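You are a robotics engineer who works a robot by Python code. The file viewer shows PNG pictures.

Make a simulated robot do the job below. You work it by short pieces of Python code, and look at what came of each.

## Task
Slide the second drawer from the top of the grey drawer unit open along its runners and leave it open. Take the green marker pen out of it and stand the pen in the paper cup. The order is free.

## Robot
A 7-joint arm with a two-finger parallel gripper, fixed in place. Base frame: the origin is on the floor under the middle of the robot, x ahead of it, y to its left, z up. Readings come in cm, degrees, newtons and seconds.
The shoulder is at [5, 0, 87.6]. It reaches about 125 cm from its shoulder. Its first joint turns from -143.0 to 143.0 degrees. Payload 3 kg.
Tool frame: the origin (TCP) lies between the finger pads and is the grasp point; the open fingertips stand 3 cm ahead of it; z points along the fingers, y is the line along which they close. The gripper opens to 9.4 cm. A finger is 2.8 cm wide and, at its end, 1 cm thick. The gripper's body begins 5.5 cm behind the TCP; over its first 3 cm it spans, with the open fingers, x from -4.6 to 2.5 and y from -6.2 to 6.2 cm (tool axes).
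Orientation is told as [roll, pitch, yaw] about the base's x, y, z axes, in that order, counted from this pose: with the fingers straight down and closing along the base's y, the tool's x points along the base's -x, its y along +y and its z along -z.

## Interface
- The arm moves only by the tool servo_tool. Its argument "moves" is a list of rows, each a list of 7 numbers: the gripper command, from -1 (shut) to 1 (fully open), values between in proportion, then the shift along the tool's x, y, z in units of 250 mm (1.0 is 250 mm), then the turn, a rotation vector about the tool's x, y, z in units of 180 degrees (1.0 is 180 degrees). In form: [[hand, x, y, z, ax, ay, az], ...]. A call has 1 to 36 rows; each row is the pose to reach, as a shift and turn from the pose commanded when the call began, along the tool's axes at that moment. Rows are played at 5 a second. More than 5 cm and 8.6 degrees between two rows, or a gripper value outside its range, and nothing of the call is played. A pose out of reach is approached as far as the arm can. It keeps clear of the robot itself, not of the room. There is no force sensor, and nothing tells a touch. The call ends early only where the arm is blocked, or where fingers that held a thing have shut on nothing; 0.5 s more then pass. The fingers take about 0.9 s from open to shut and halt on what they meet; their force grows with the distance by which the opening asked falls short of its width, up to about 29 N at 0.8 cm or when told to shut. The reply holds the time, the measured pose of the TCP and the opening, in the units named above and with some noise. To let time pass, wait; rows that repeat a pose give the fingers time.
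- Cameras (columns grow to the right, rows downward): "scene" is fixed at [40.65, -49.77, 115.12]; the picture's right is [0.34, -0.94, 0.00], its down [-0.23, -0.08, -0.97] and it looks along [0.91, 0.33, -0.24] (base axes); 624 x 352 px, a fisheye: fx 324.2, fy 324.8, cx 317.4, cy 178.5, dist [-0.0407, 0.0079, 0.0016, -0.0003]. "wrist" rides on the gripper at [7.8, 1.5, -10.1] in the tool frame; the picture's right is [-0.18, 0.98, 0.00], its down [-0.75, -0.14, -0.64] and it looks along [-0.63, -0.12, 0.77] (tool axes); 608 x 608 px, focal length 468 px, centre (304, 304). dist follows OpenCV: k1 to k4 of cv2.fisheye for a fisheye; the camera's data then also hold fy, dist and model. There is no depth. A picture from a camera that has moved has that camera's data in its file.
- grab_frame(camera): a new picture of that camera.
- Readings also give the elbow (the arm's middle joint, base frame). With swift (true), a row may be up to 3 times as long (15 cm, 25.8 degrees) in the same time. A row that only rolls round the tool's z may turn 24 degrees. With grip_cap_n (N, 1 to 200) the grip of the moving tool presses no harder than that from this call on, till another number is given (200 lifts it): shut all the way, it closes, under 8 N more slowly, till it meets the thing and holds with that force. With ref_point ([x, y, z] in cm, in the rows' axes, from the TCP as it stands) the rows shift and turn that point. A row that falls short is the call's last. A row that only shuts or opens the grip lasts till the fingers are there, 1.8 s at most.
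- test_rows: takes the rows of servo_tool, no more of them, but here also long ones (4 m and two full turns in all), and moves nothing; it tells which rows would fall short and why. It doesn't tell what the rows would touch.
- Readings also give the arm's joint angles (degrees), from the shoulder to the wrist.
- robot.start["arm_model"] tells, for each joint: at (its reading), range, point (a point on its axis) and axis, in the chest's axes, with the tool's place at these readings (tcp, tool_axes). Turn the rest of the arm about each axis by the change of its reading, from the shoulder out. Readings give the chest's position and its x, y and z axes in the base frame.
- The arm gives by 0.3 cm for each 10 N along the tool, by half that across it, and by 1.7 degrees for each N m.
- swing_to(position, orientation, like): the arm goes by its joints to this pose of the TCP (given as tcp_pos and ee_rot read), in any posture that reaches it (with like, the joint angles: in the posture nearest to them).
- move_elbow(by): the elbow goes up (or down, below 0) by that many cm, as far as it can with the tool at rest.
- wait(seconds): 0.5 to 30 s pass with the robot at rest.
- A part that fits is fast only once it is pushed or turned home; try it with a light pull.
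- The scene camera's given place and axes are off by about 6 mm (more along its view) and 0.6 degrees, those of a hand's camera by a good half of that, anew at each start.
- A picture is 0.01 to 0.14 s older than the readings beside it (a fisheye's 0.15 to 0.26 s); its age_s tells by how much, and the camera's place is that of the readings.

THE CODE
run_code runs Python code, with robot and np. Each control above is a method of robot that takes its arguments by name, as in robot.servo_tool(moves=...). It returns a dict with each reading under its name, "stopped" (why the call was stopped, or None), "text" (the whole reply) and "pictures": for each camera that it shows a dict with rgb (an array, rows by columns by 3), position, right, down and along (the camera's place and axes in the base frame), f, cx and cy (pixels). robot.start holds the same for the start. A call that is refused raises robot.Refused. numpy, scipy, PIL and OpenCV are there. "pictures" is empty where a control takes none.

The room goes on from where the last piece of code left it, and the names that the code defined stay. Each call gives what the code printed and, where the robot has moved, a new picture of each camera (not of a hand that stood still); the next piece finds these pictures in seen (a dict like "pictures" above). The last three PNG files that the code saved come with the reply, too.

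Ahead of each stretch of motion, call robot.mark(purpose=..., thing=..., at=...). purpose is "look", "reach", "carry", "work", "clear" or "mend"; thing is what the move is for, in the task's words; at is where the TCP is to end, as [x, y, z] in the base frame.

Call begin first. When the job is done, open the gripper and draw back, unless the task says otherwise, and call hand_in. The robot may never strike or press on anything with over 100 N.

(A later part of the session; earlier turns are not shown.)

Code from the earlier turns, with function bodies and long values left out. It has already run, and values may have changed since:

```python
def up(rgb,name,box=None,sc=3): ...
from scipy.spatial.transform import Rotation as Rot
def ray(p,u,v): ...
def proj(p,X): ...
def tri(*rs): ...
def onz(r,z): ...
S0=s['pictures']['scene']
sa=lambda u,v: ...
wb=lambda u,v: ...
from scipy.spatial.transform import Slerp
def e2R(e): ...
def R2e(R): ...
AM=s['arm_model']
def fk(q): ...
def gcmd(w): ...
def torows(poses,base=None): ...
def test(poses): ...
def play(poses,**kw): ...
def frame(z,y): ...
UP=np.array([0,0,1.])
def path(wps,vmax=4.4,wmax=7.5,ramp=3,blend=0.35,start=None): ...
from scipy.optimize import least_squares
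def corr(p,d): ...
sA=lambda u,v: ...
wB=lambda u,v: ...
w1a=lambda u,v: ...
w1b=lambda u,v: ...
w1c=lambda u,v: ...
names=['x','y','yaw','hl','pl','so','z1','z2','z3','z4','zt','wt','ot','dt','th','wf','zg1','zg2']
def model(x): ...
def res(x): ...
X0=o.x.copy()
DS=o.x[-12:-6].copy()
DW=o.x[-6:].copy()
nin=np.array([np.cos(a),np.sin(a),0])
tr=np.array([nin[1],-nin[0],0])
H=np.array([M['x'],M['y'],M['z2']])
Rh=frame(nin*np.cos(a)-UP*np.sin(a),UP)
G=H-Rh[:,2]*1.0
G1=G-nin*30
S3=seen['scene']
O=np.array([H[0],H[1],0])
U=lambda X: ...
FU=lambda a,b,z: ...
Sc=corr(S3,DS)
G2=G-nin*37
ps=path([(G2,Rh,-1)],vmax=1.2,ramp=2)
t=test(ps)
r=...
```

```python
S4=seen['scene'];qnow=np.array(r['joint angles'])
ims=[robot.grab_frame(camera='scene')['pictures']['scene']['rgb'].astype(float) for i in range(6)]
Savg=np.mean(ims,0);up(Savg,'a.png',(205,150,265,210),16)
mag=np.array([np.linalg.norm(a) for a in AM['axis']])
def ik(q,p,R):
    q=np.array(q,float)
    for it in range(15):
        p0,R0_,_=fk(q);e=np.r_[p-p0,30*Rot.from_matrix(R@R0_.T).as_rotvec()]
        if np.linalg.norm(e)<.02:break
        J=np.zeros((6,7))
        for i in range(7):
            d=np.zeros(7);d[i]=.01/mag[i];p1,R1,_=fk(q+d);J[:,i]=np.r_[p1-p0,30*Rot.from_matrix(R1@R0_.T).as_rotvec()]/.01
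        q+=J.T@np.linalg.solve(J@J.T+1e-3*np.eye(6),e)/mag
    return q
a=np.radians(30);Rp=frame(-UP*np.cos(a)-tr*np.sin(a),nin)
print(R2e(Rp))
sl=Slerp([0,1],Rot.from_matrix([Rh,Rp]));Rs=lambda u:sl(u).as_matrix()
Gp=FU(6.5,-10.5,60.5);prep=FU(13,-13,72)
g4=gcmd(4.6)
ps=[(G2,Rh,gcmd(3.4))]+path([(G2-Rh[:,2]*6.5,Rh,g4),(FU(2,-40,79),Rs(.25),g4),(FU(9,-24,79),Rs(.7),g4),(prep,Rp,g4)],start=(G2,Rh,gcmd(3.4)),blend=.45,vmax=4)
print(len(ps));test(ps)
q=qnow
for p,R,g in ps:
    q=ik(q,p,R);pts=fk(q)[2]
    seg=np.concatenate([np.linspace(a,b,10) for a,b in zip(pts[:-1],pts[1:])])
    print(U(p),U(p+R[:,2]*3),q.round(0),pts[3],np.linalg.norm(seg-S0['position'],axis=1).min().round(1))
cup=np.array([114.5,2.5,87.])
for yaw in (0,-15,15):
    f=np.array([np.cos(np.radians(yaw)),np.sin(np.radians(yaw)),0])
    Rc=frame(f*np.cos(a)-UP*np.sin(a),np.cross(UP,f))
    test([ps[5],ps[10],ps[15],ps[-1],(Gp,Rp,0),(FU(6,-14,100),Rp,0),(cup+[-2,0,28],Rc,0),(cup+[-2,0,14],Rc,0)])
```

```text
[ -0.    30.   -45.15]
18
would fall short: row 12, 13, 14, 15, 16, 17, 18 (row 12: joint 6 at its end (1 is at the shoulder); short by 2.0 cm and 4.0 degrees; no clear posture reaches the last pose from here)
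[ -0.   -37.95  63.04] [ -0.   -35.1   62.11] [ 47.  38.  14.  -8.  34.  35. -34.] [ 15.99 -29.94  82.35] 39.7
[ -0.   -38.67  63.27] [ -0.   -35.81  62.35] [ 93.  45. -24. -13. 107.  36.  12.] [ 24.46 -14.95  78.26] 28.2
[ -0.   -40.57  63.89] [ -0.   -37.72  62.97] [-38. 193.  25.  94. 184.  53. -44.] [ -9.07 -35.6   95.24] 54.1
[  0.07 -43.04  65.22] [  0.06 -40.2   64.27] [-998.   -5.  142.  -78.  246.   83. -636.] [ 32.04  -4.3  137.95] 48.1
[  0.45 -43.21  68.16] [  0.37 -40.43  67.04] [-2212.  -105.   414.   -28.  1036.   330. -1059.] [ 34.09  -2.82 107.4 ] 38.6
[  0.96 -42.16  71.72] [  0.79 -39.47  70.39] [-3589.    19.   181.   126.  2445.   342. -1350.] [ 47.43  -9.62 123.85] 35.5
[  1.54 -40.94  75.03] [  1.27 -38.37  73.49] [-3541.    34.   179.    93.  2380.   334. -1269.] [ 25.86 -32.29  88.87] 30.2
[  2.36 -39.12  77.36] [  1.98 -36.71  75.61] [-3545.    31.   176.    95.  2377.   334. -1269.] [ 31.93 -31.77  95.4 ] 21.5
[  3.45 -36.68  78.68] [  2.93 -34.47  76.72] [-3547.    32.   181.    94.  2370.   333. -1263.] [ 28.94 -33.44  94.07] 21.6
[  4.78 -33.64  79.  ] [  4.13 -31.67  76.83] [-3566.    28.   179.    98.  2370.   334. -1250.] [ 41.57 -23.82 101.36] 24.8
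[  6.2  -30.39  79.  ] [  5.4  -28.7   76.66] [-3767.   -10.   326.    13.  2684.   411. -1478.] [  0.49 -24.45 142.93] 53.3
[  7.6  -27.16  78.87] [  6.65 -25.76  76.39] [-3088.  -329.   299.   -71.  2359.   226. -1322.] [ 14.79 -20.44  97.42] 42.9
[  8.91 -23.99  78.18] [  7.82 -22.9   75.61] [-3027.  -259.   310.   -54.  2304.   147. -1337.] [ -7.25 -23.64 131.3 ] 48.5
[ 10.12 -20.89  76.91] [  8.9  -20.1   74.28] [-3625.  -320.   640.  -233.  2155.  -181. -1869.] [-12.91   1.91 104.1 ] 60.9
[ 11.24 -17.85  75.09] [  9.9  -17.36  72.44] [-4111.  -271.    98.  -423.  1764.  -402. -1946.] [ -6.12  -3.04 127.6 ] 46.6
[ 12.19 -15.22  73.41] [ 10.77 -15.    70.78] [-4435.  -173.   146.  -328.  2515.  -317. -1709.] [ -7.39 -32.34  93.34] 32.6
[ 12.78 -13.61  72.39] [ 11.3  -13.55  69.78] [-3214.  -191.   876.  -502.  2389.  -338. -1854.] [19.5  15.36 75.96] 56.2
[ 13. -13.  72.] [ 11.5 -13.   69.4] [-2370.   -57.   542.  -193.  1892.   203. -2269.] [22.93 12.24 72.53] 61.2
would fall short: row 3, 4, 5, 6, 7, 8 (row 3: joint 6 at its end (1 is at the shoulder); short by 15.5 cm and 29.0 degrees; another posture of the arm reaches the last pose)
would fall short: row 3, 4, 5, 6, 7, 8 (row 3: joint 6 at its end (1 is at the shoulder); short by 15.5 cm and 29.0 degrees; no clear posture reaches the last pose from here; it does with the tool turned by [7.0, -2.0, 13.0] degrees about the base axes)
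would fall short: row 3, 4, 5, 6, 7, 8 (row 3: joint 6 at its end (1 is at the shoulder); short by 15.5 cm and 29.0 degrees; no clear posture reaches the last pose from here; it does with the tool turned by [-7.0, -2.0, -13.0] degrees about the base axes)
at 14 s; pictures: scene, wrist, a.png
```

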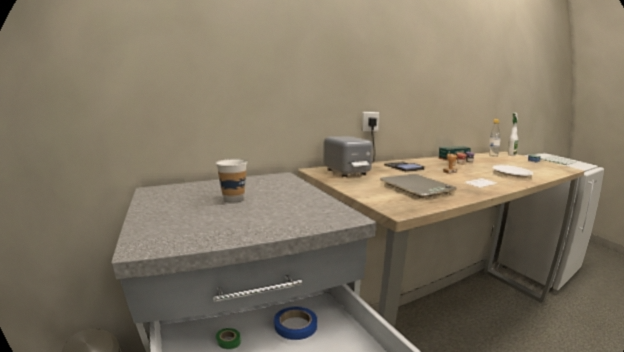

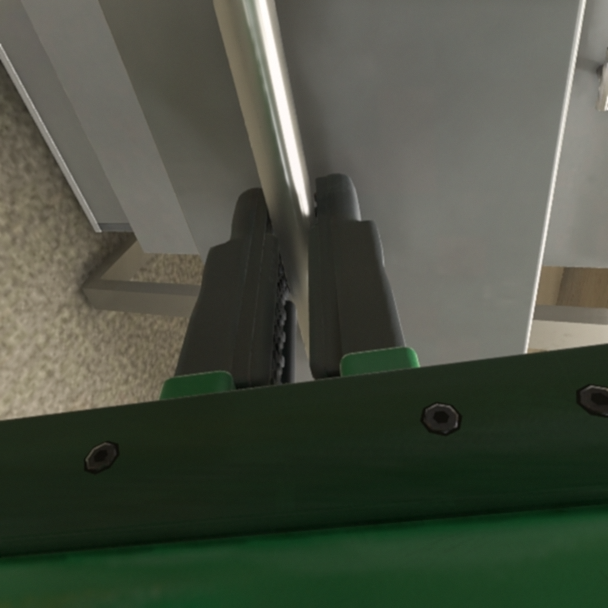

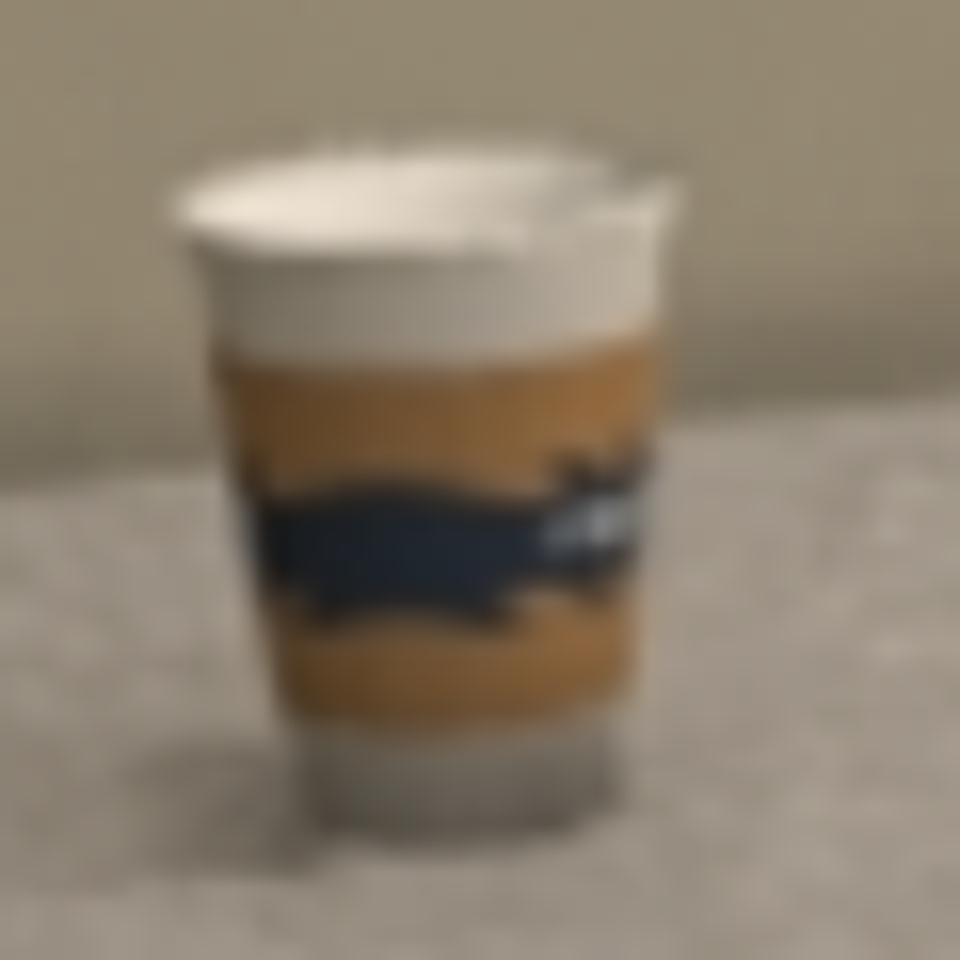

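```python
data=[([15.5,31.5,16.7,10.3,76.1,27.3,-45.0],[81.76,-26.6,67.41],[50.31,-32.8,94.94]),([42.5,33.6,12.4,8.3,65.2,31.7,-48.6],[62.63,-45.77,62.86],[35.68,-48.09,90.78])]
for q,p,el in data:
    a_,b_,c_=fk(q);print(a_,R2e(b_),p,c_[3],el)
Sc=corr(S4,DS);c16=lambda u,v:(205+u/16-.5,150+v/16-.5)
bf=onz(ray(Sc,*c16(462,850)),87.0);bl=onz(ray(Sc,*c16(302,805)),87.0);br=onz(ray(Sc,*c16(622,790)),87.0)
print(bf,bl,br,np.linalg.norm(bl-br))
d=bf-Sc['position'];d[2]=0;d/=np.linalg.norm(d);cup=bf+d*np.linalg.norm(bl-br)/2;print('cup',cup,U(cup))
def onplane(r,p,n): o,dd=r;return o+dd*((p-o)@n)/(dd@n)
rl=onplane(ray(Sc,*c16(170,212)),cup,d);rr=onplane(ray(Sc,*c16(684,192)),cup,d);print(rl,rr,np.linalg.norm(rl-rr))
def Rlean(deg):
    a=np.radians(deg);return frame(-UP*np.cos(a)-tr*np.sin(a),nin)
for lean in (20,10,0,-15,-30):
    Rp=Rlean(lean);print('lean',lean)
    sl=Slerp([0,1],Rot.from_matrix([Rh,Rp]));Rs=lambda u:sl(u).as_matrix()
    test([(G2-Rh[:,2]*6.5,Rh,g4),(FU(0,-40,79),Rs(.2),g4),(FU(3,-24,79),Rs(.6),g4),(FU(5,-12,70),Rs(.85),g4),(FU(5.5,-10.5,60.5),Rp,g4)])
for down in (0,10,20,30,45):
  for z in (101,115):
    a=np.radians(down);f=np.array([1.,0,0]);Rc=frame(f*np.cos(a)-UP*np.sin(a),np.cross(UP,f));print('cup down',down,z)
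    test([(FU(0,-40,85),Rh,g4),(FU(0,-14,100),e2R([0,-45,0]),0),(np.r_[cup[:2]+[-2,0],z],Rc,0)])
```

```text
[ 68.22 -14.66  68.43] [ 71.99  -0.28 -44.62] [81.76, -26.6, 67.41] [ 36.68 -23.52  94.54] [50.31, -32.8, 94.94]
[ 52.29 -29.27  62.59] [ 71.63  -0.08 -45.25] [62.63, -45.77, 62.86] [ 24.69 -32.61  90.21] [35.68, -48.09, 90.78]
[111.35   0.56  87.  ] [112.36   4.84  87.  ] [115.49  -0.25  87.  ] 5.9776336762565885
cup [113.79   2.28  87.  ] [ 2.04 32.38 87.  ]
[111.16   6.02  98.2 ] [116.51  -1.6   98.02] 9.304867478758096
lean 20
would fall short: row 4, 5 (row 4: the arm can't take that pose from this posture; short by 4.8 cm and 6.0 degrees; no clear posture reaches the last pose from here; it does with the tool turned by [-1.0, -29.0, -7.0] degrees about the base axes)
lean 10
would fall short: row 5 (row 5: the arm can't take that pose from this posture; short by 9.0 cm and 10.0 degrees; no clear posture reaches the last pose from here; it does with the tool turned by [0.0, -15.0, -2.0] degrees about the base axes)
lean 0
would fall short: row 5 (row 5: joint 2 at its end (1 is at the shoulder); short by 0.8 cm and 1.0 degrees; no clear posture reaches the last pose from here; it does with the tool turned by [11.0, -11.0, 0.0] degrees about the base axes)
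lean -15
every row is in reach
lean -30
every row is in reach
cup down 0 101
every row is in reach
cup down 0 115
every row is in reach
cup down 10 101
every row is in reach
cup down 10 115
every row is in reach
cup down 20 101
every row is in reach
cup down 20 115
every row is in reach
cup down 30 101
every row is in reach
cup down 30 115
would fall short: row 3 (row 3: the arm can't take that pose from this posture; short by 2.9 cm and 1.0 degrees; no clear posture reaches the last pose from here; it does with the tool turned by [5.0, -11.0, 9.0] degrees about the base axes)
cup down 45 101
would fall short: row 3 (row 3: the arm can't take that pose from this posture; short by 5.0 cm and 0.0 degrees; no clear posture reaches the last pose from here; it does with the tool turned by [0.0, -15.0, 0.0] degrees about the base axes)
cup down 45 115
would fall short: row 3 (row 3: the arm can't take that pose from this posture; short by 9.5 cm and 0.0 degrees; no clear posture reaches the last pose from here; it does with the tool turned by [0.0, -30.0, 0.0] degrees about the base axes)
at 14 s; pictures: scene, wrist
```

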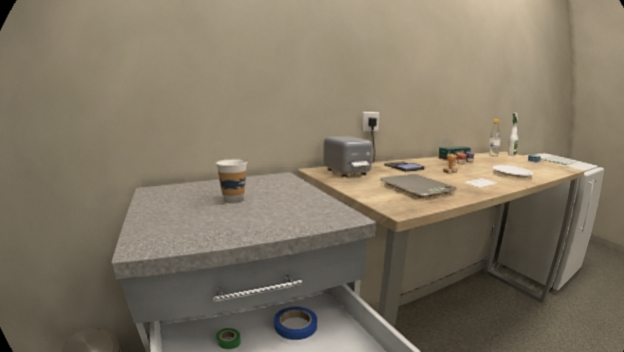

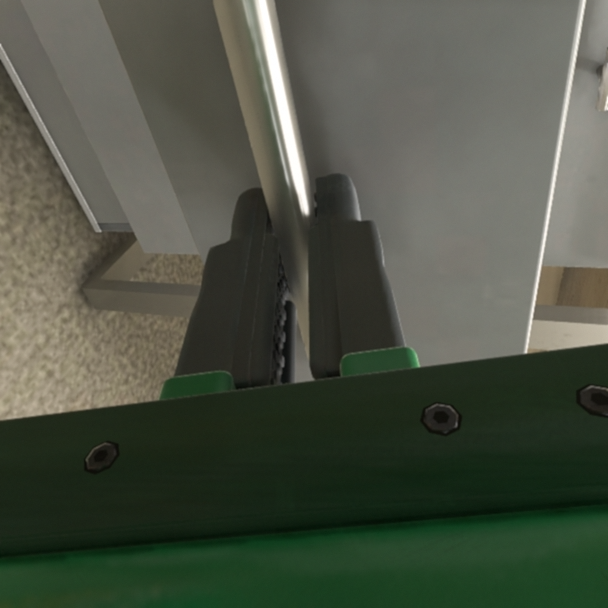

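```python
lean=22;Rp=Rlean(-lean)
sl=Slerp([0,1],Rot.from_matrix([Rh,Rp]));Rs=lambda u:sl(u).as_matrix()
prep=FU(-11,-12.5,72)
wp=[(G2-Rh[:,2]*6,Rh,g4),(FU(-2,-40,77),Rs(.25),g4),(FU(-8,-25,78),Rs(.7),g4),(prep,Rp,gcmd(5.5))]
ps=[(G2,Rh,gcmd(3.4))]+path(wp,start=(G2,Rh,gcmd(3.4)),blend=.45,vmax=4)
print(len(ps));test(ps)
for p,R,g in ps:
    w=(g+1)*4.7/2
    print(U(p),'upper tip',U(p+R@[0,w,3]),'lower tip',U(p+R@[0,-w,3]),U(p+R@[0,-w-1,3]),'body',U(p+R@[0,-6.2,-5.5]))
def Rcup(az,down):
    a=np.radians(down);f=np.array([np.cos(np.radians(az)),np.sin(np.radians(az)),0])
    return frame(f*np.cos(a)-UP*np.sin(a),-np.cross(UP,f))
for az in (0,15,30,45):
    Rc=Rcup(az,lean);print(az,np.degrees(Rot.from_matrix(Rp.T@Rc).magnitude()))
    s2=Slerp([0,1],Rot.from_matrix([Rp,Rc]))
    test(wp+[(FU(-6,-10.5,61),Rp,0),(FU(-7,-12,75),Rp,0),(FU(-4,-12,106),s2(.6).as_matrix(),0),(cup-Rc[:,2]*2.6+UP*27,Rc,0),(cup-Rc[:,2]*2.6+UP*13,Rc,0)])
```

```text
17
every row is in reach
[ -0.   -37.95  63.04] upper tip [ -0.   -34.57  63.73] lower tip [ -0.   -35.62  60.5 ] [ -0.   -35.93  59.55] body [ -0.   -45.1   58.84]
[ -0.   -38.69  63.28] upper tip [  0.   -35.28  64.04] lower tip [ -0.   -36.38  60.66] [ -0.   -36.69  59.71] body [ -0.   -45.83  59.08]
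[ -0.   -40.64  63.92] upper tip [ -0.   -37.18  64.87] lower tip [ -0.  -38.4  61.1] [ -0.   -38.71  60.15] body [ -0.   -47.79  59.72]
[ -0.12 -42.88  65.44] upper tip [ -0.11 -39.31  66.58] lower tip [ -0.1  -40.77  62.34] [ -0.09 -41.1   61.39] body [ -0.13 -50.1   61.37]
[ -0.63 -42.5   68.71] upper tip [ -0.59 -38.83  69.62] lower tip [ -0.51 -40.68  65.4 ] [ -0.49 -41.08  64.49] body [ -0.67 -50.03  65.23]
[ -1.24 -41.38  72.33] upper tip [ -1.15 -37.65  72.89] lower tip [ -1.   -39.88  68.87] [ -0.97 -40.36  68.  ] body [ -1.34 -49.2   69.57]
[ -2.01 -39.77  75.15] upper tip [ -1.86 -36.    75.34] lower tip [ -1.65 -38.62  71.57] [ -1.61 -39.19  70.75] body [ -2.2  -47.82  73.18]
[ -3.01 -37.44  76.82] upper tip [ -2.77 -33.68  76.61] lower tip [ -2.52 -36.7   73.15] [ -2.47 -37.36  72.39] body [ -3.33 -45.65  75.72]
[ -4.23 -34.43  77.37] upper tip [ -3.9  -30.72  76.73] lower tip [ -3.62 -34.13  73.65] [ -3.56 -34.87  72.98] body [ -4.72 -42.7   77.23]
[ -5.52 -31.2   77.59] upper tip [ -5.07 -27.61  76.51] lower tip [ -4.79 -31.37  73.88] [ -4.72 -32.19  73.31] body [ -6.21 -39.42  78.42]
[ -6.77 -27.97  77.65] upper tip [ -6.2  -24.52  76.18] lower tip [ -5.93 -28.59  74.01] [ -5.87 -29.47  73.54] body [ -7.69 -36.01  79.42]
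[ -7.88 -24.68  77.18] upper tip [ -7.2  -21.39  75.37] lower tip [ -6.95 -25.77  73.65] [ -6.9  -26.7   73.28] body [ -9.04 -32.45  79.81]
[ -8.85 -21.33  76.15] upper tip [ -8.05 -18.2   74.04] lower tip [ -7.85 -22.9   72.76] [ -7.8  -23.86  72.5 ] body [-10.26 -28.76  79.56]
[ -9.69 -17.94  74.61] upper tip [ -8.77 -14.94  72.24] lower tip [ -8.63 -19.98  71.41] [ -8.6  -20.96  71.25] body [-11.35 -24.95  78.72]
[-10.4  -14.99  73.2 ] upper tip [ -9.37 -12.12  70.6 ] lower tip [ -9.3  -17.42  70.2 ] [ -9.28 -18.42  70.13] body [-12.27 -21.59  77.86]
[-10.84 -13.18  72.33] upper tip [ -9.74 -10.39  69.59] lower tip [ -9.72 -15.84  69.48] [ -9.71 -16.84  69.46] body [-12.85 -19.49  77.31]
[-11.  -12.5  72. ] upper tip [-9.88 -9.75 69.22] lower tip [ -9.88 -15.25  69.22] [ -9.88 -16.25  69.22] body [-13.06 -18.7   77.1 ]
0 148.49851034565378
would fall short: row 8 (row 8: joint 7 at its end (1 is at the shoulder); short by 0.5 cm and 1.0 degrees; another posture of the arm reaches the last pose)
15 138.4922010667829
would fall short: row 8 (row 8: the arm can't take that pose from this posture; short by 0.4 cm and 0.0 degrees; another posture of the arm reaches the last pose)
30 128.9133731348028
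would fall short: row 8, 9 (row 8: the arm can't take that pose from this posture; short by 6.1 cm and 7.0 degrees; no clear posture reaches the last pose from here; it does with the tool turned by [7.0, -13.0, 0.0] degrees about the base axes)
45 119.91343528009851
would fall short: row 8, 9 (row 8: the arm can't take that pose from this posture; short by 17.4 cm and 20.0 degrees; no clear posture reaches the last pose from here; it does with the tool turned by [9.0, -21.0, -20.0] degrees about the base axes)
at 14 s; pictures: scene, wrist
```

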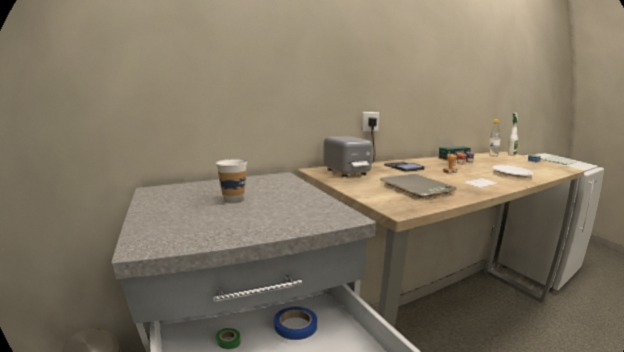

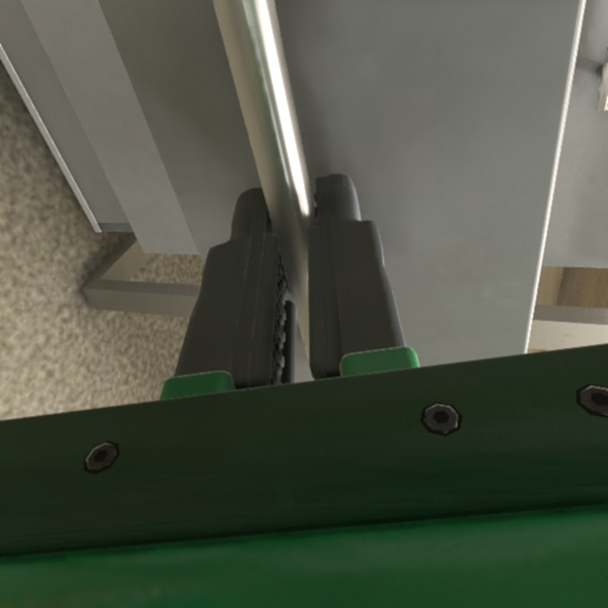

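```python
back=G2-Rh[:,2]*5
ps=[(G2,Rh,gcmd(3.2))]+path([(back,Rh,g4)],start=(G2,Rh,gcmd(3.2)),vmax=3,ramp=1.5)
robot.mark(purpose='clear',thing='handle of the second drawer',at=list(map(float,back)))
r=play(ps)
if r['stopped'] is None and r['gripper_width']>3:
    ps=path([(FU(-2,-40.5,77),Rs(.25),g4)]+wp[2:],blend=.45,vmax=4)
    t=test(ps)
    if 'every row' in t['text']:
        robot.mark(purpose='reach',thing='green marker pen',at=list(map(float,prep)))
        r=play(ps)
```

```text
time_s: 15.1
tcp_pos: [59.04, -49.33, 64.72]
ee_rot: [72.0, -0.1, -45.2]
gripper_width: 4.57
joint angles: [48.8, 33.2, 10.8, 7.9, 62.7, 32.7, -47.3]
elbow: [32.05, -50.74, 91.88]
joints allow a turn about the tool's z of: [220.0, -130.0]
chest position: [-0.03, -0.04, 96.04]
chest axes: [[1.0, -0.0002, -0.0001], [0.0002, 1.0, 0.0001], [0.0001, -0.0001, 1.0]]
every row is in reach
time_s: 18.9
tcp_pos: [72.85, -20.11, 72.17]
ee_rot: [-0.2, -21.9, -45.0]
gripper_width: 5.47
joint angles: [36.7, 17.9, -26.8, 21.2, 30.9, 6.4, 30.5]
elbow: [52.55, -5.34, 115.74]
joints allow a turn about the tool's z of: [140.0, -260.0]
chest position: [-0.03, -0.03, 96.04]
chest axes: [[1.0, -0.0002, -0.0001], [0.0002, 1.0, 0.0], [0.0001, 0.0, 1.0]]
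at 19 s; pictures: scene, wrist
```

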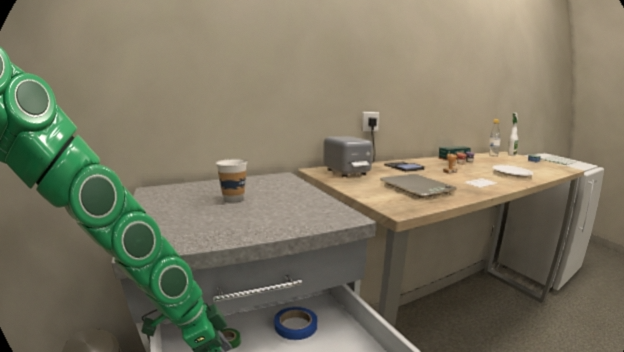

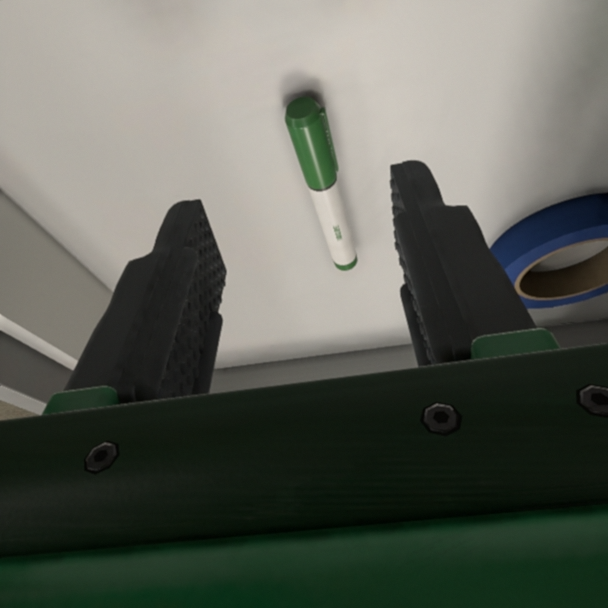

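```python
W5=seen['wrist'];S5=seen['scene'];r5=r
up(W5['rgb'],'a.png',(260,75,380,285),6)
up(W5['rgb'],'b.png',(0,160,608,440),2.5)
Savg5=np.mean([robot.grab_frame(camera='scene')['pictures']['scene']['rgb'].astype(float) for i in range(5)],0)
up(Savg5,'c.png',(260,280,430,352),9)
```

```text
at 19 s; pictures: a.png, b.png, c.png
```

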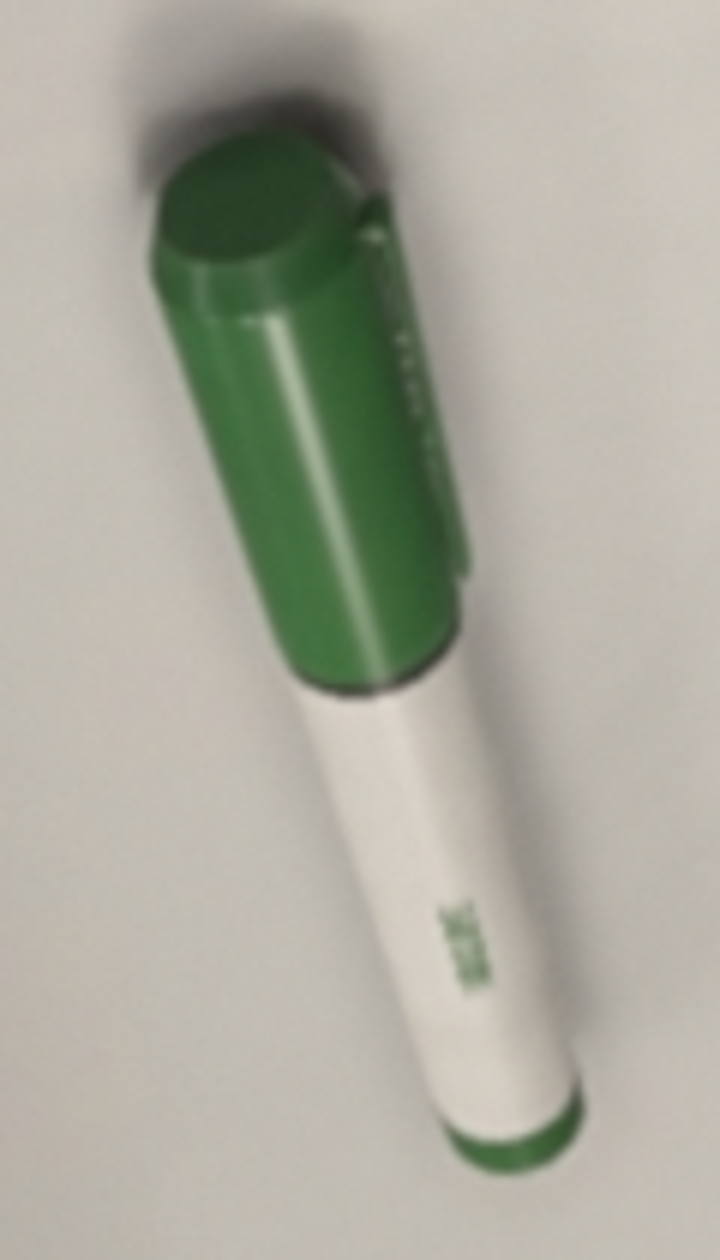

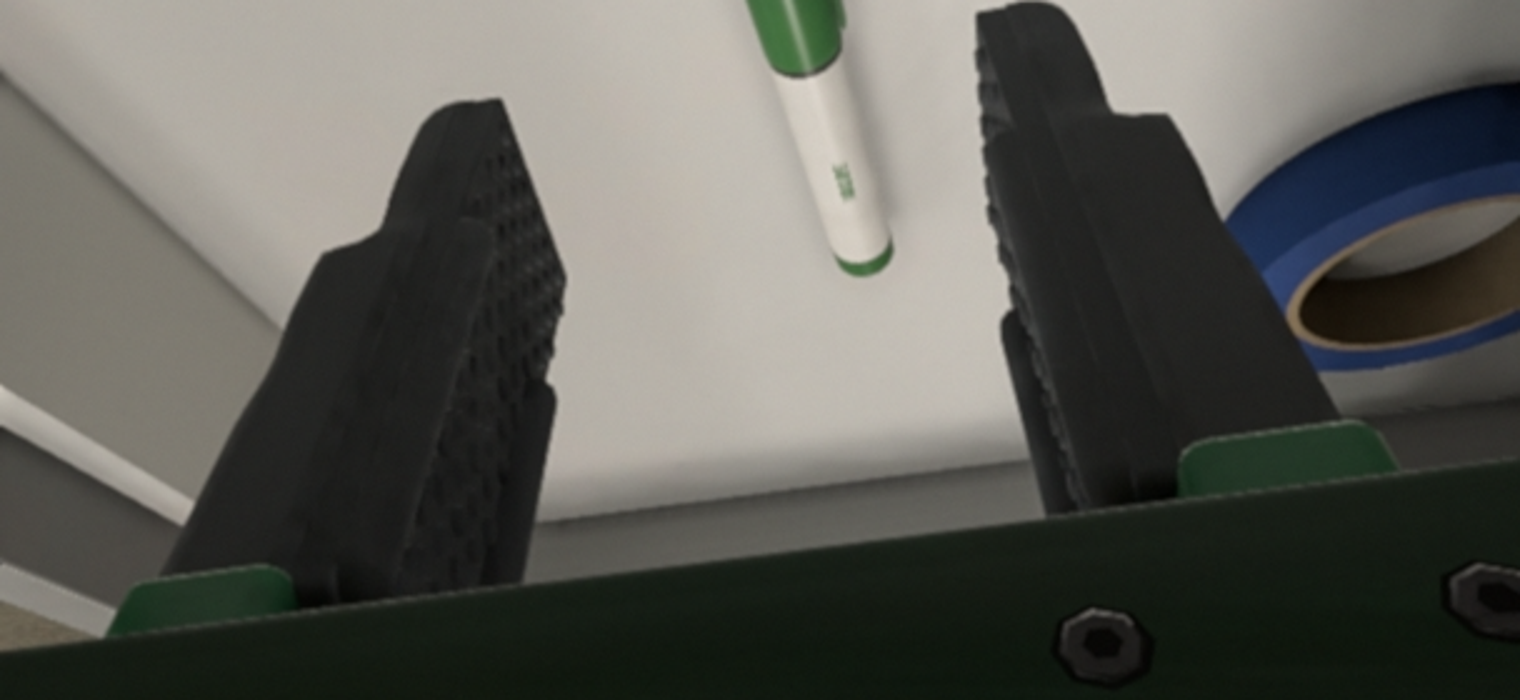

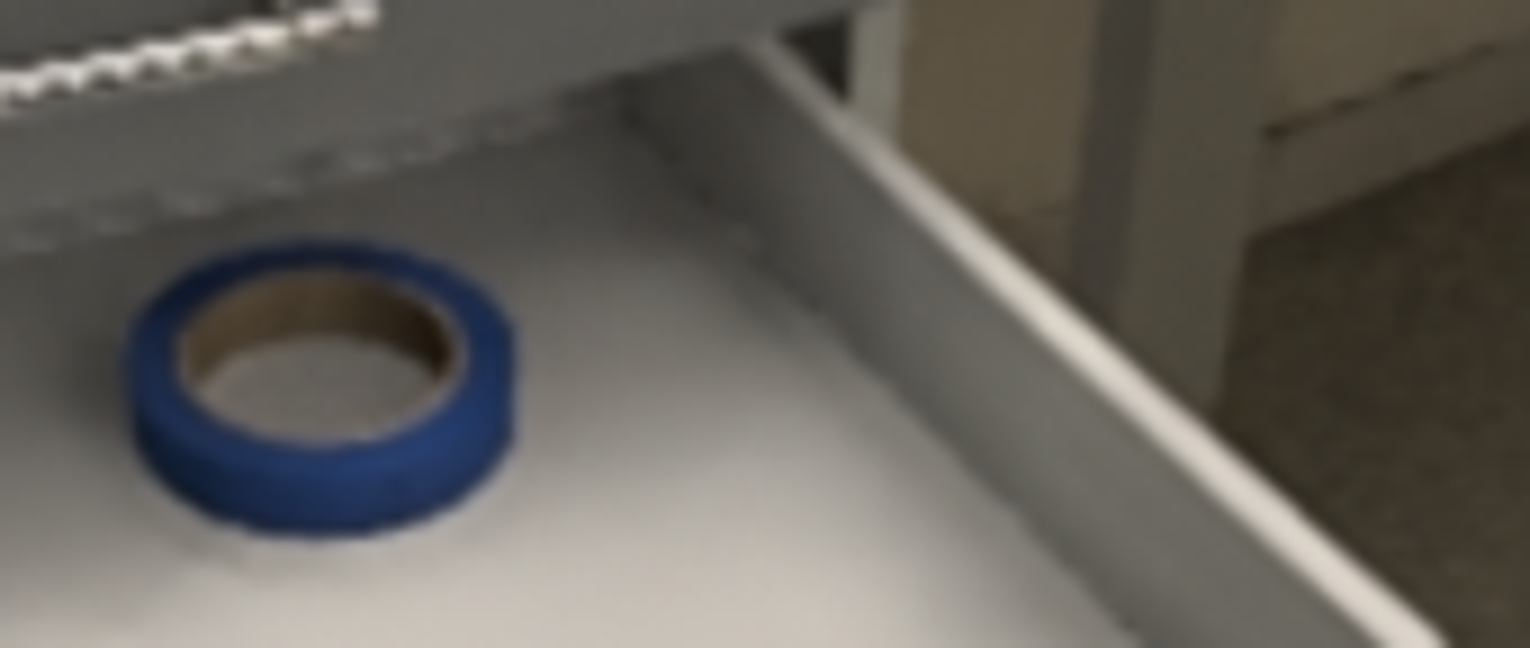

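```python
a6=lambda u,v:(260+u/6-.5,75+v/6-.5);b25=lambda u,v:(u/2.5-.5,160+v/2.5-.5);c9=lambda u,v:(260+u/9-.5,280+v/9-.5)
def circ(Q):
    Q=np.array(Q)[:,:2];A=np.c_[2*Q,np.ones(len(Q))];x=np.linalg.lstsq(A,(Q**2).sum(1),rcond=None)[0];return np.r_[x[:2],np.sqrt(x[2]+x[:2]@x[:2])]
Wc=corr(W5,DW);Sc=corr(S5,DS)
for z in (57,58,59):
    print('z',z)
    print(' wall W',[U(onz(ray(Wc,*b25(*u)),z))[:2] for u in [(545,522),(1025,460),(1510,400)]],' S',[U(onz(ray(Sc,*c9(*u)),z))[:2] for u in [(815,310),(1135,640)]])
    print(' front',[U(onz(ray(Wc,*b25(*u)),z))[:2] for u in [(2,75),(282,330)]])
    print(' tape',circ([U(onz(ray(Wc,*b25(*u)),z+2.4)) for u in [(1515,195),(1420,212),(1340,252),(1288,310),(1320,346),(1400,347),(1515,312)]]),circ([U(onz(ray(Sc,*c9(*u)),z+2.4)) for u in [(178,360),(322,268),(467,355),(322,447)]]))
    print(' pen',[U(onz(ray(Wc,*a6(*u)),z+.95)) for u in [(245,195),(513,1112)]], U(onz(ray(Sc,250+530/12-.5,325+305/12-.5),z+.95))-[0,7,0])
Rm=e2R(r5['ee_rot']);pm=np.array(r5['tcp_pos'])
for cam in (W5,Wc):
    for u in [(500,98),(566,277),(977,14)]:
        print(Rm.T@(onplane(ray(cam,*b25(*u)),pm+Rm[:,2]*3,Rm[:,2])-pm))
```

```text
z 57
 wall W [array([ 31.18, -29.38]), array([31.17, -5.64]), array([31.49, 16.25])]  S [array([27.08,  5.42]), array([ 26.99, -12.57])]
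 front [array([ -2.6 , -31.88]), array([ 10.62, -31.83])]
 tape [14.45  6.98  4.72] [11.01  7.22  4.37]
 pen [array([ -5.14, -12.35,  57.95]), array([  9.78, -11.42,  57.95])] [ 6.45 -9.77 57.95]
z 58
 wall W [array([ 28.73, -28.51]), array([28.72, -5.87]), array([29.02, 15.  ])]  S [array([26.39,  4.34]), array([ 26.3 , -13.34])]
 front [array([ -3.48, -30.9 ]), array([  9.13, -30.85])]
 tape [12.57  6.06  4.47] [10.57  6.06  4.29]
 pen [array([ -5.93, -12.27,  58.95]), array([  8.25, -11.39,  58.95])] [  6.11 -10.73  58.95]
z 59
 wall W [array([ 26.28, -27.65]), array([26.28, -6.11]), array([26.56, 13.75])]  S [array([25.7 ,  3.27]), array([ 25.61, -14.11])]
 front [array([ -4.36, -29.92]), array([  7.63, -29.87])]
 tape [10.69  5.13  4.23] [10.14  4.91  4.22]
 pen [array([ -6.73, -12.19,  59.95]), array([  6.73, -11.36,  59.95])] [  5.76 -11.68  59.95]
[ 1.7  -2.92  3.  ]
[-1.05 -2.91  3.  ]
[1.69 2.89 3.  ]
[ 1.56 -2.6   3.  ]
[-1.15 -2.59  3.  ]
[1.55 3.14 3.  ]
at 19 s; pictures: none, as the robot has not moved
```

```python
tapeW=[b25(*u) for u in [(1515,195),(1420,212),(1340,252),(1288,310),(1320,346),(1400,347),(1515,312)]]
tapeS=[c9(*u) for u in [(178,360),(322,268),(467,355),(322,447)]]
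def res2(y):
    x=y[:30];zf,tw,zt_,cx,cy,cr,hw=y[30:];ds,dw=x[-12:-6],x[-6:];Wc=corr(W5,dw);Sc=corr(S5,ds)
    r=list(res(x)[:-12]*.7)+list(res(x)[-12:])
    r+=[(U(onz(ray(Wc,*b25(*u)),zf))[0]-tw)/.3 for u in [(545,522),(1025,460),(1510,400)]]
    r+=[(U(onz(ray(Sc,*c9(*u)),zf))[0]-tw)/.3 for u in [(815,310),(1135,640)]]
    r+=[(np.linalg.norm(U(onz(ray(Wc,*u),zt_))[:2]-[cx,cy])-cr)/.15 for u in tapeW]
    r+=[(np.linalg.norm(U(onz(ray(Sc,*u),zt_))[:2]-[cx,cy])-cr)/.2 for u in tapeS]
    for u,X in [((500,98),(1.4,-hw,3)),((566,277),(-1.4,-hw,3)),((977,14),(1.4,hw,3))]:
        r+=list((proj(Wc,pm+Rm@X)[0]-b25(*u))/[1.5,3])
    r.append((hw-2.88)/.08)
    return np.array(r)
o2=least_squares(res2,np.r_[X0,59.2,26,61.6,10,5,4.2,2.9],loss='soft_l1')
sd=np.sqrt(np.diag(np.linalg.inv(o2.jac.T@o2.jac)))
print(dict(zip(names,o2.x.round(2))));print(o2.x[18:24],o2.x[24:30],o2.x[30:],sd[30:])
DS=o2.x[18:24];DW=o2.x[24:30];zf=o2.x[30];Wc=corr(W5,DW)
A=onz(ray(Wc,*a6(243,195)),zf+.85);B=onz(ray(Wc,*a6(513,1115)),zf+.8);print(U(A),U(B),np.linalg.norm(A-B))
print('cap dia',np.linalg.norm(np.subtract(a6(285,660),a6(458,615)))/468.4*((onz(ray(Wc,*a6(372,637)),zf+.85)-Wc['position'])@Wc['along']))
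print('body dia',np.linalg.norm(np.subtract(a6(438,1110),a6(580,1075)))/468.4*((B-Wc['position'])@Wc['along']))
```

```text
{'x': np.float64(89.73), 'y': np.float64(-19.25), 'yaw': np.float64(45.02), 'hl': np.float64(9.99), 'pl': np.float64(7.92), 'so': np.float64(3.72), 'z1': np.float64(76.05), 'z2': np.float64(62.4), 'z3': np.float64(48.81), 'z4': np.float64(37.1), 'zt': np.float64(86.71), 'wt': np.float64(29.87), 'ot': np.float64(1.13), 'dt': np.float64(57.54), 'th': np.float64(3.6), 'wf': np.float64(29.51), 'zg1': np.float64(69.22), 'zg2': np.float64(55.58)}
[ 0.16  0.14 -1.32 -0.13  0.04 -0.39] [0.03 0.18 0.48 0.12 0.16 0.  ] [59.35 25.6  61.7  10.25  4.58  4.14  2.85] [0.22 0.47 0.16 0.3  0.24 0.08 0.05]
[ -6.73 -12.45  60.2 ] [  6.66 -11.58  60.15] 13.418510893158066
cap dia 1.6537290973046008
body dia 1.7306992445531044
at 19 s; pictures: none, as the robot has not moved
```

```python
lean=16
def graspPose(A,B,zf,along=1.8,clear=.22):
    d=B-A;d[2]=0;d/=np.linalg.norm(d);a=np.radians(lean)
    R=frame(-UP*np.cos(a)+d*np.sin(a),np.cross(UP,d))
    tip=A+d*along;tip[2]=zf+1.4*np.sin(a)+clear
    return tip-R[:,2]*3,R
Gp,Rp=graspPose(A,B,zf);print(Gp,U(Gp),R2e(Rp))
near=Gp-Rp[:,2]*3.5
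for az in (5,12,20):
    Rc=Rcup(az,lean-3);Rf=Rcup(az,lean+14);print(az)
    s2=Slerp([0,1],Rot.from_matrix([Rp,Rc]))
    test([(Gp,Rp,0),(FU(-7,-13,75),Rp,0),(FU(-4,-12,106),s2(.6).as_matrix(),0),(cup-Rc[:,2]*3+UP*25.5,Rc,0),(cup+[2.5,.5,0]-Rf[:,2]*3+UP*11.7,Rf,0)])
ps=path([(near,Rp,gcmd(4.4))],vmax=2.5,ramp=2)
t=test(ps)
if 'every row' in t['text']:
    robot.mark(purpose='reach',thing='green marker pen',at=list(map(float,Gp)))
    r=play(ps)
```

```text
[ 76.56 -23.77  62.84] [ -5.76 -12.38  62.84] [  0.   -16.   -41.46]
5
would fall short: row 5 (row 5: joint 7 at its end (1 is at the shoulder); short by 2.1 cm and 3.0 degrees; no clear posture reaches the last pose from here; it does with the tool turned by [6.0, -10.0, 9.0] degrees about the base axes)
12
would fall short: row 5 (row 5: the arm can't take that pose from this posture; short by 3.2 cm and 4.0 degrees; no clear posture reaches the last pose from here; it does with the tool turned by [3.0, -15.0, 0.0] degrees about the base axes)
20
would fall short: row 5 (row 5: the arm can't take that pose from this posture; short by 6.6 cm and 10.0 degrees; no clear posture reaches the last pose from here; it does with the tool turned by [5.0, -14.0, 0.0] degrees about the base axes)
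every row is in reach
time_s: 20.3
tcp_pos: [75.74, -23.29, 66.24]
ee_rot: [-0.3, -16.2, -41.6]
gripper_width: 4.35
joint angles: [46.7, 22.5, -26.6, 15.8, 11.4, 10.0, 38.3]
elbow: [54.42, -13.92, 109.97]
joints allow a turn about the tool's z of: [130.0, -210.0]
chest position: [-0.03, -0.03, 96.04]
chest axes: [[1.0, -0.0002, -0.0001], [0.0002, 1.0, 0.0], [0.0001, 0.0, 1.0]]
at 20 s; pictures: scene, wrist
```

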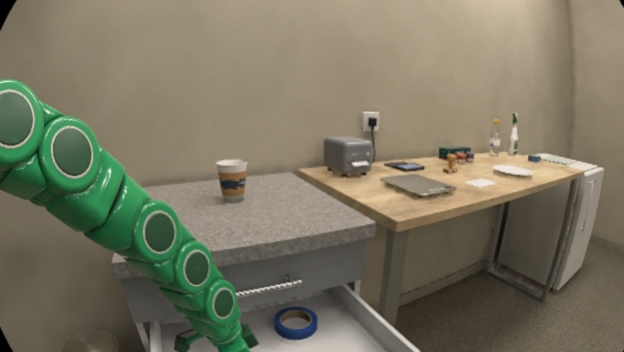

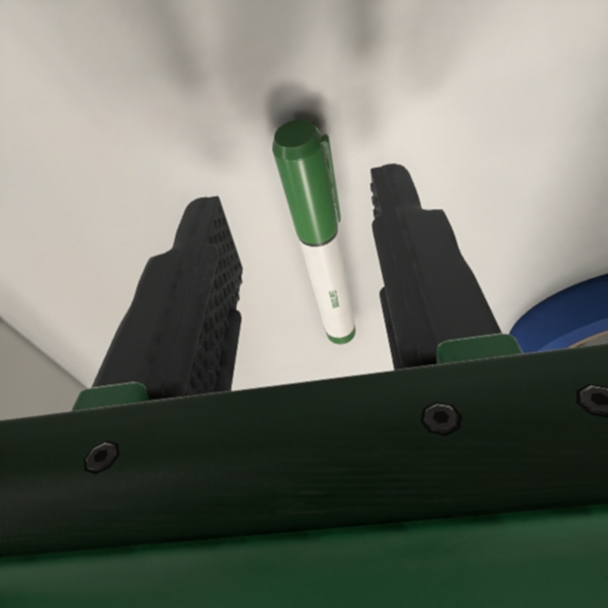

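```python
W6=seen['wrist'];r6=r
up(W6['rgb'],'a.png',(260,105,380,355),6)
print((proj(corr(W6,DW),[A,B])+.5-[260,105])*6)
for az in (0,4,8,12):
  for dn in (16,20,24):
    Rc=Rcup(az,10);Rf=Rcup(az,dn);print(az,dn,end=' ')
    s2=Slerp([0,1],Rot.from_matrix([Rp,Rc]))
    test([(Gp,Rp,0),(FU(-7,-13,75),Rp,0),(FU(-4,-12,106),s2(.6).as_matrix(),0),(cup-Rc[:,2]*3+UP*25.5,Rc,0),(cup+[2.5,.5,0]-Rf[:,2]*3+UP*11.7,Rf,0)])
```

```text
[[ 211.84  179.1 ]
 [ 487.26 1366.38]]
0 16 every row is in reach
0 20 every row is in reach
0 24 would fall short: row 5 (row 5: joint 5 at its end (1 is at the shoulder); short by 2.2 cm and 2.0 degrees; another posture of the arm reaches the last pose)
4 16 every row is in reach
4 20 every row is in reach
4 24 every row is in reach
8 16 every row is in reach
8 20 every row is in reach
8 24 every row is in reach
12 16 every row is in reach
12 20 every row is in reach
12 24 every row is in reach
at 20 s; pictures: scene, wrist, a.png
```

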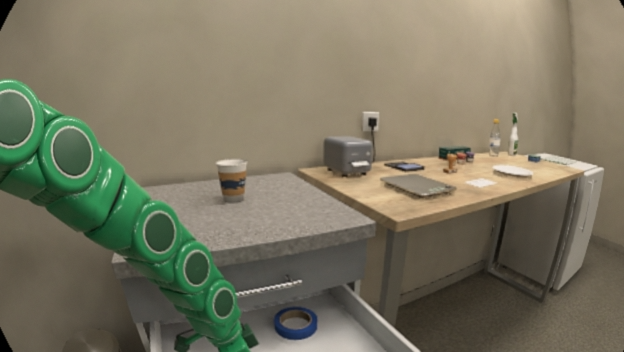

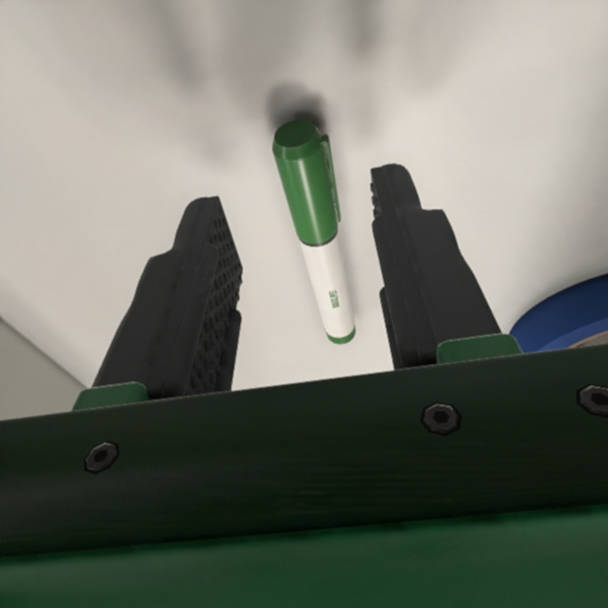

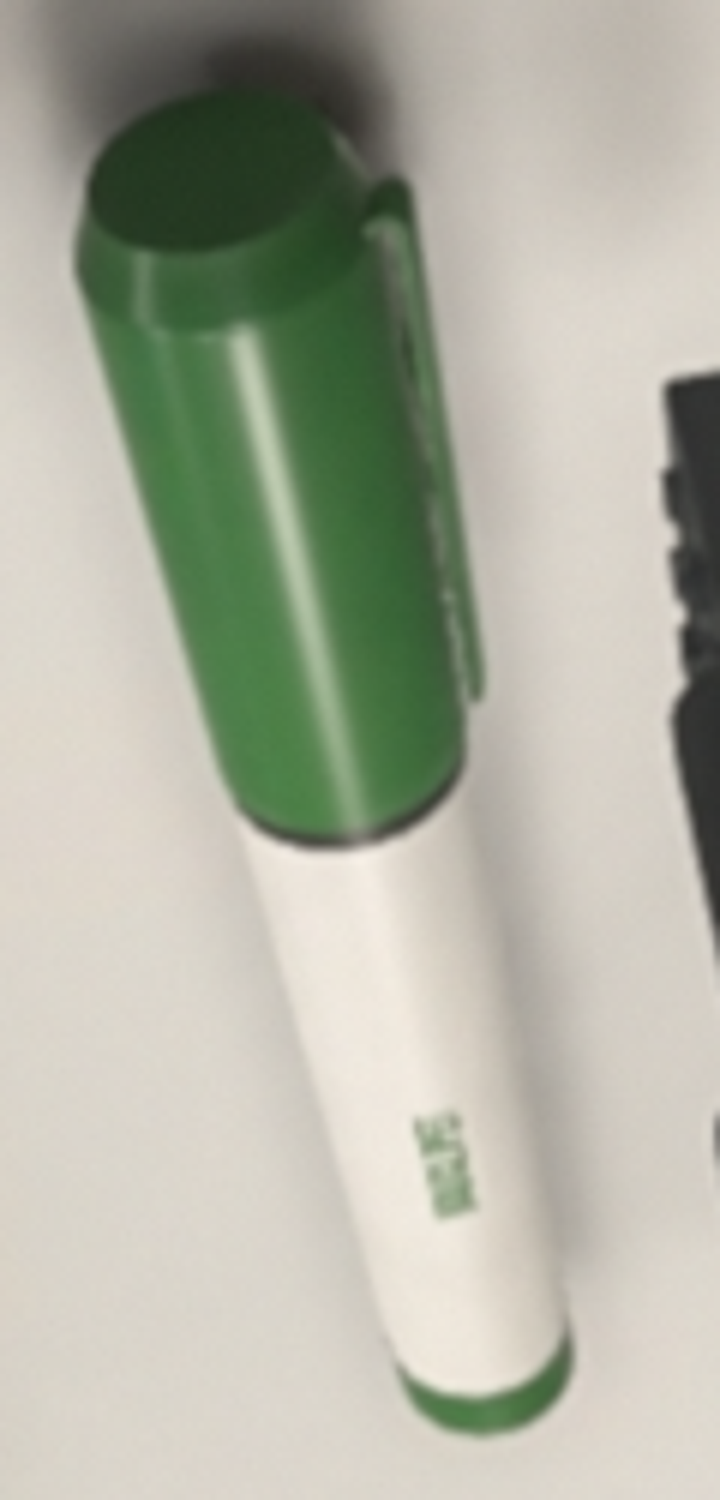

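```python
a6b=lambda u,v:(260+u/6-.5,105+v/6-.5)
W6c=corr(W6,DW)
for u,v in [((243,195),(212,170)),((513,1115),(484,1367)),((467,948),(446,1165)),((382,688),(352,838))]:
    X,e=tri(ray(Wc,*a6(*u)),ray(W6c,*a6b(*v)));print(U(X),e)
print('depth ratio',((A-Wc['position'])@Wc['along'])/((A-W6c['position'])@W6c['along']),250/168)
A=onz(ray(W6c,*a6b(212,170)),zf+.87);B=onz(ray(W6c,*a6b(484,1367)),zf+.82);print(U(A),U(B))
lean=13
Gp,Rp=graspPose(A,B,zf,along=1.8,clear=.22);Gp=Gp+Rp[:,1]*.08
ps=path([(Gp,Rp,gcmd(3.6))],vmax=1.3,ramp=2)+[(Gp,Rp,-1)]
t=test(ps)
if 'every row' in t['text']:
    robot.mark(purpose='reach',thing='green marker pen',at=list(map(float,Gp)))
    r=play(ps,grip_cap_n=16);print(Gp)
```

```text
[ -7.28 -12.39  60.9 ] [0.0, 0.0]
[  6.81 -11.6   60.06] [0.02, 0.02]
[  3.69 -11.77  59.85] [0.01, 0.01]
[  1.75 -12.27  57.7 ] [0.01, 0.01]
depth ratio 1.3815363640206646 1.4880952380952381
[ -6.8  -12.44  60.22] [  6.63 -11.62  60.17]
every row is in reach
time_s: 22.9
tcp_pos: [76.66, -23.64, 62.85]
ee_rot: [0.2, -12.8, -41.7]
gripper_width: 1.96
joint angles: [46.5, 25.1, -24.0, 14.0, 3.8, 11.6, 40.3]
elbow: [55.68, -16.6, 107.21]
joints allow a turn about the tool's z of: [130.0, -220.0]
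chest position: [-0.03, -0.03, 96.04]
chest axes: [[1.0, -0.0002, -0.0001], [0.0002, 1.0, 0.0], [0.0001, 0.0, 1.0]]
[ 76.68 -23.75  62.81]
at 23 s; pictures: scene, wrist
```

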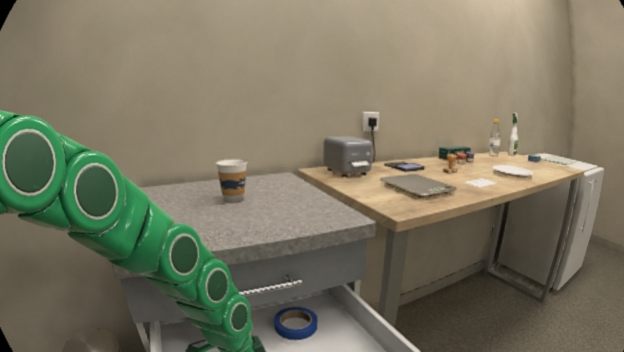

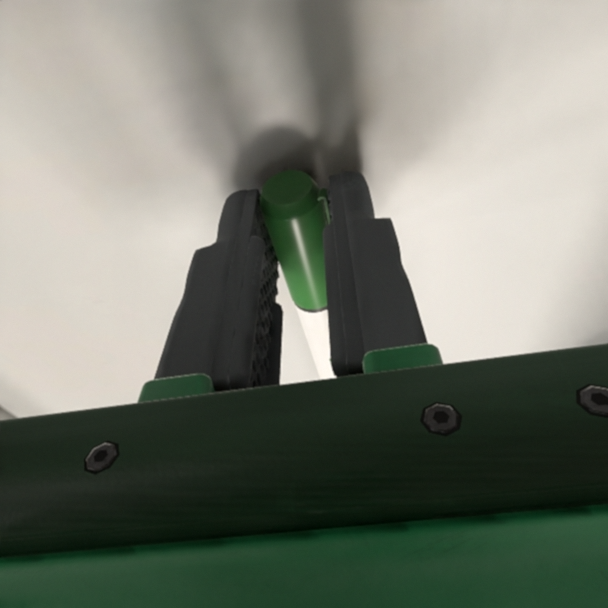

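```python
W7=seen['wrist'];r7=r
up(W7['rgb'],'a.png',(215,150,385,390),6)
Rm7=e2R(r7['ee_rot']);pm7=np.array(r7['tcp_pos'])
At=Rm7.T@(A-pm7);Bt=Rm7.T@(B-pm7);print(At,Bt,(proj(corr(W7,DW),[A,B])+.5-[215,150])*6)
Sc=corr(S4,DS);zt=o2.x[10]
bf=onz(ray(Sc,*c16(462,850)),zt);d=bf-Sc['position'];d[2]=0;d/=np.linalg.norm(d);cup=bf+d*3;print(cup)
def camat(p,R):
    c=corr(W7,DW);q=dict(c);q['position']=p+R@Rm7.T@(c['position']-pm7)
    for k in('right','down','along'):q[k]=R@Rm7.T@c[k]
    return q
Rc=Rcup(9,10);Rf=Rcup(9,24);s2=Slerp([0,1],Rot.from_matrix([Rp,Rc]));R2=lambda u:s2(u).as_matrix()
stop=np.array([94.,-11.5,112.])
wc=[(Gp+UP*12-nin*1,Rp,-1),(np.array([79,-24,104.]),R2(.62),-1),(stop,R2(.97),-1)]
ps=path(wc,blend=.48,vmax=3.6,wmax=7.0)
print(len(ps))
for p,R,g in ps: print(U(p),'pen end',U(p+R@Bt),'cam',U(camat(p,R)['position']),proj(camat(p,R),[cup,cup+UP*11.2]).round(0).ravel())
test(ps+[(cup+UP*13.5-Rc@Bt,Rc,-1),(cup+UP*6-Rcup(9,15)@Bt,Rcup(9,15),-1),(cup+UP*.5-Rf@Bt,Rf,-1)])
```

```text
[ 1.59 -0.16  2.33] [-11.52  -0.16   5.36] [[ 452.79  211.39]
 [ 779.21 1482.33]]
[114.15   2.27  86.71]
27
[ -5.68 -12.35  63.51] pen end [  6.74 -11.75  60.88] cam [-14.95 -11.59  71.39] [18633.  7375. -3620. -1939.]
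[ -5.68 -12.5   65.37] pen end [  6.74 -11.9   62.74] cam [-14.95 -11.74  73.25] [ 9767.  3645. -4606. -2342.]
[ -5.68 -12.75  68.4 ] pen end [  6.74 -12.15  65.77] cam [-14.95 -12.    76.28] [ 5614.  1897. -7970. -3717.]
[ -5.67 -13.    71.76] pen end [  6.74 -12.47  69.08] cam [-14.89 -12.23  79.68] [  3977.   1148. -25869. -10530.]
[ -5.61 -13.1   74.73] pen end [  6.76 -12.87  71.85] cam [-14.68 -12.3   82.84] [ 3354.   712. 96173. 30244.]
[ -5.52 -13.05  77.32] pen end [  6.76 -13.32  74.06] cam [-14.28 -12.23  85.75] [ 3037.   340. 30454.  5885.]
[ -5.39 -12.89  79.57] pen end [  6.7  -13.79  75.75] cam [-13.73 -12.08  88.41] [ 2778.   -17. 22378.  1131.]
[ -5.25 -12.7   81.77] pen end [  6.56 -14.21  77.33] cam [-13.14 -11.99  91.03] [ 2431.  -290. 13547. -1180.]
[ -5.11 -12.51  83.97] pen end [  6.36 -14.55  78.89] cam [-12.54 -11.95  93.61] [ 2049.  -461.  7972. -1731.]
[ -4.98 -12.33  86.17] pen end [  6.08 -14.8   80.42] cam [-11.94 -11.99  96.16] [ 1687.  -544.  4944. -1684.]
[ -4.84 -12.14  88.36] pen end [  5.75 -14.97  81.94] cam [-11.35 -12.08  98.67] [ 1371.  -564.  3244. -1485.]
[ -4.7  -11.96  90.56] pen end [  5.36 -15.05  83.45] cam [-10.77 -12.23 101.13] [ 1107.  -542.  2230. -1267.]
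[ -4.57 -11.77  92.76] pen end [  4.93 -15.03  84.97] cam [-10.2  -12.44 103.55] [  893.  -496.  1588. -1065.]
[ -4.43 -11.58  94.96] pen end [  4.45 -14.92  86.51] cam [ -9.66 -12.69 105.91] [ 722. -436. 1163. -886.]
[ -4.29 -11.36  97.14] pen end [  3.95 -14.66  88.06] cam [ -9.15 -12.95 108.21] [ 587. -369.  871. -730.]
[ -4.14 -10.84  99.19] pen end [  3.44 -14.01  89.5 ] cam [ -8.66 -12.95 110.31] [ 481. -299.  666. -594.]
[ -3.98  -9.99 101.07] pen end [  2.93 -12.94  90.83] cam [ -8.2  -12.63 112.2 ] [ 398. -228.  519. -474.]
[ -3.8  -8.8 102.8] pen end [  2.44 -11.43  92.05] cam [ -7.77 -12.01 113.87] [ 335. -159.  412. -367.]
[ -3.62  -7.28 104.38] pen end [ 1.96 -9.49 93.17] cam [ -7.37 -11.06 115.34] [ 287.  -92.  334. -271.]
[ -3.42  -5.42 105.79] pen end [ 1.51 -7.14 94.21] cam [ -7.01  -9.78 116.59] [ 253.  -26.  278. -183.]
[ -3.2   -3.23 107.05] pen end [ 1.1  -4.38 95.15] cam [ -6.69  -8.16 117.63] [ 229.   36.  238. -102.]
[ -2.98  -0.72 108.16] pen end [ 0.74 -1.22 96.01] cam [ -6.41  -6.2  118.48] [216.  97. 213. -27.]
[ -2.75   1.88 109.22] pen end [ 0.43  2.07 96.92] cam [ -6.19  -4.15 119.24] [212. 154. 198.  42.]
[ -2.52   4.48 110.29] pen end [ 0.16  5.42 97.91] cam [ -6.01  -2.06 119.96] [216. 208. 194. 106.]
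[ -2.32   6.73 111.22] pen end [-0.02  8.35 98.83] cam [ -5.91  -0.22 120.56] [225. 253. 197. 158.]
[ -2.2    8.11 111.79] pen end [-0.11 10.17 99.42] cam [ -5.87   0.92 120.92] [233. 279. 201. 189.]
[ -2.15   8.63 112.  ] pen end [-0.14 10.85 99.65] cam [ -5.85   1.35 121.05] [237. 289. 204. 200.]
every row is in reach
at 23 s; pictures: scene, wrist, a.png
```

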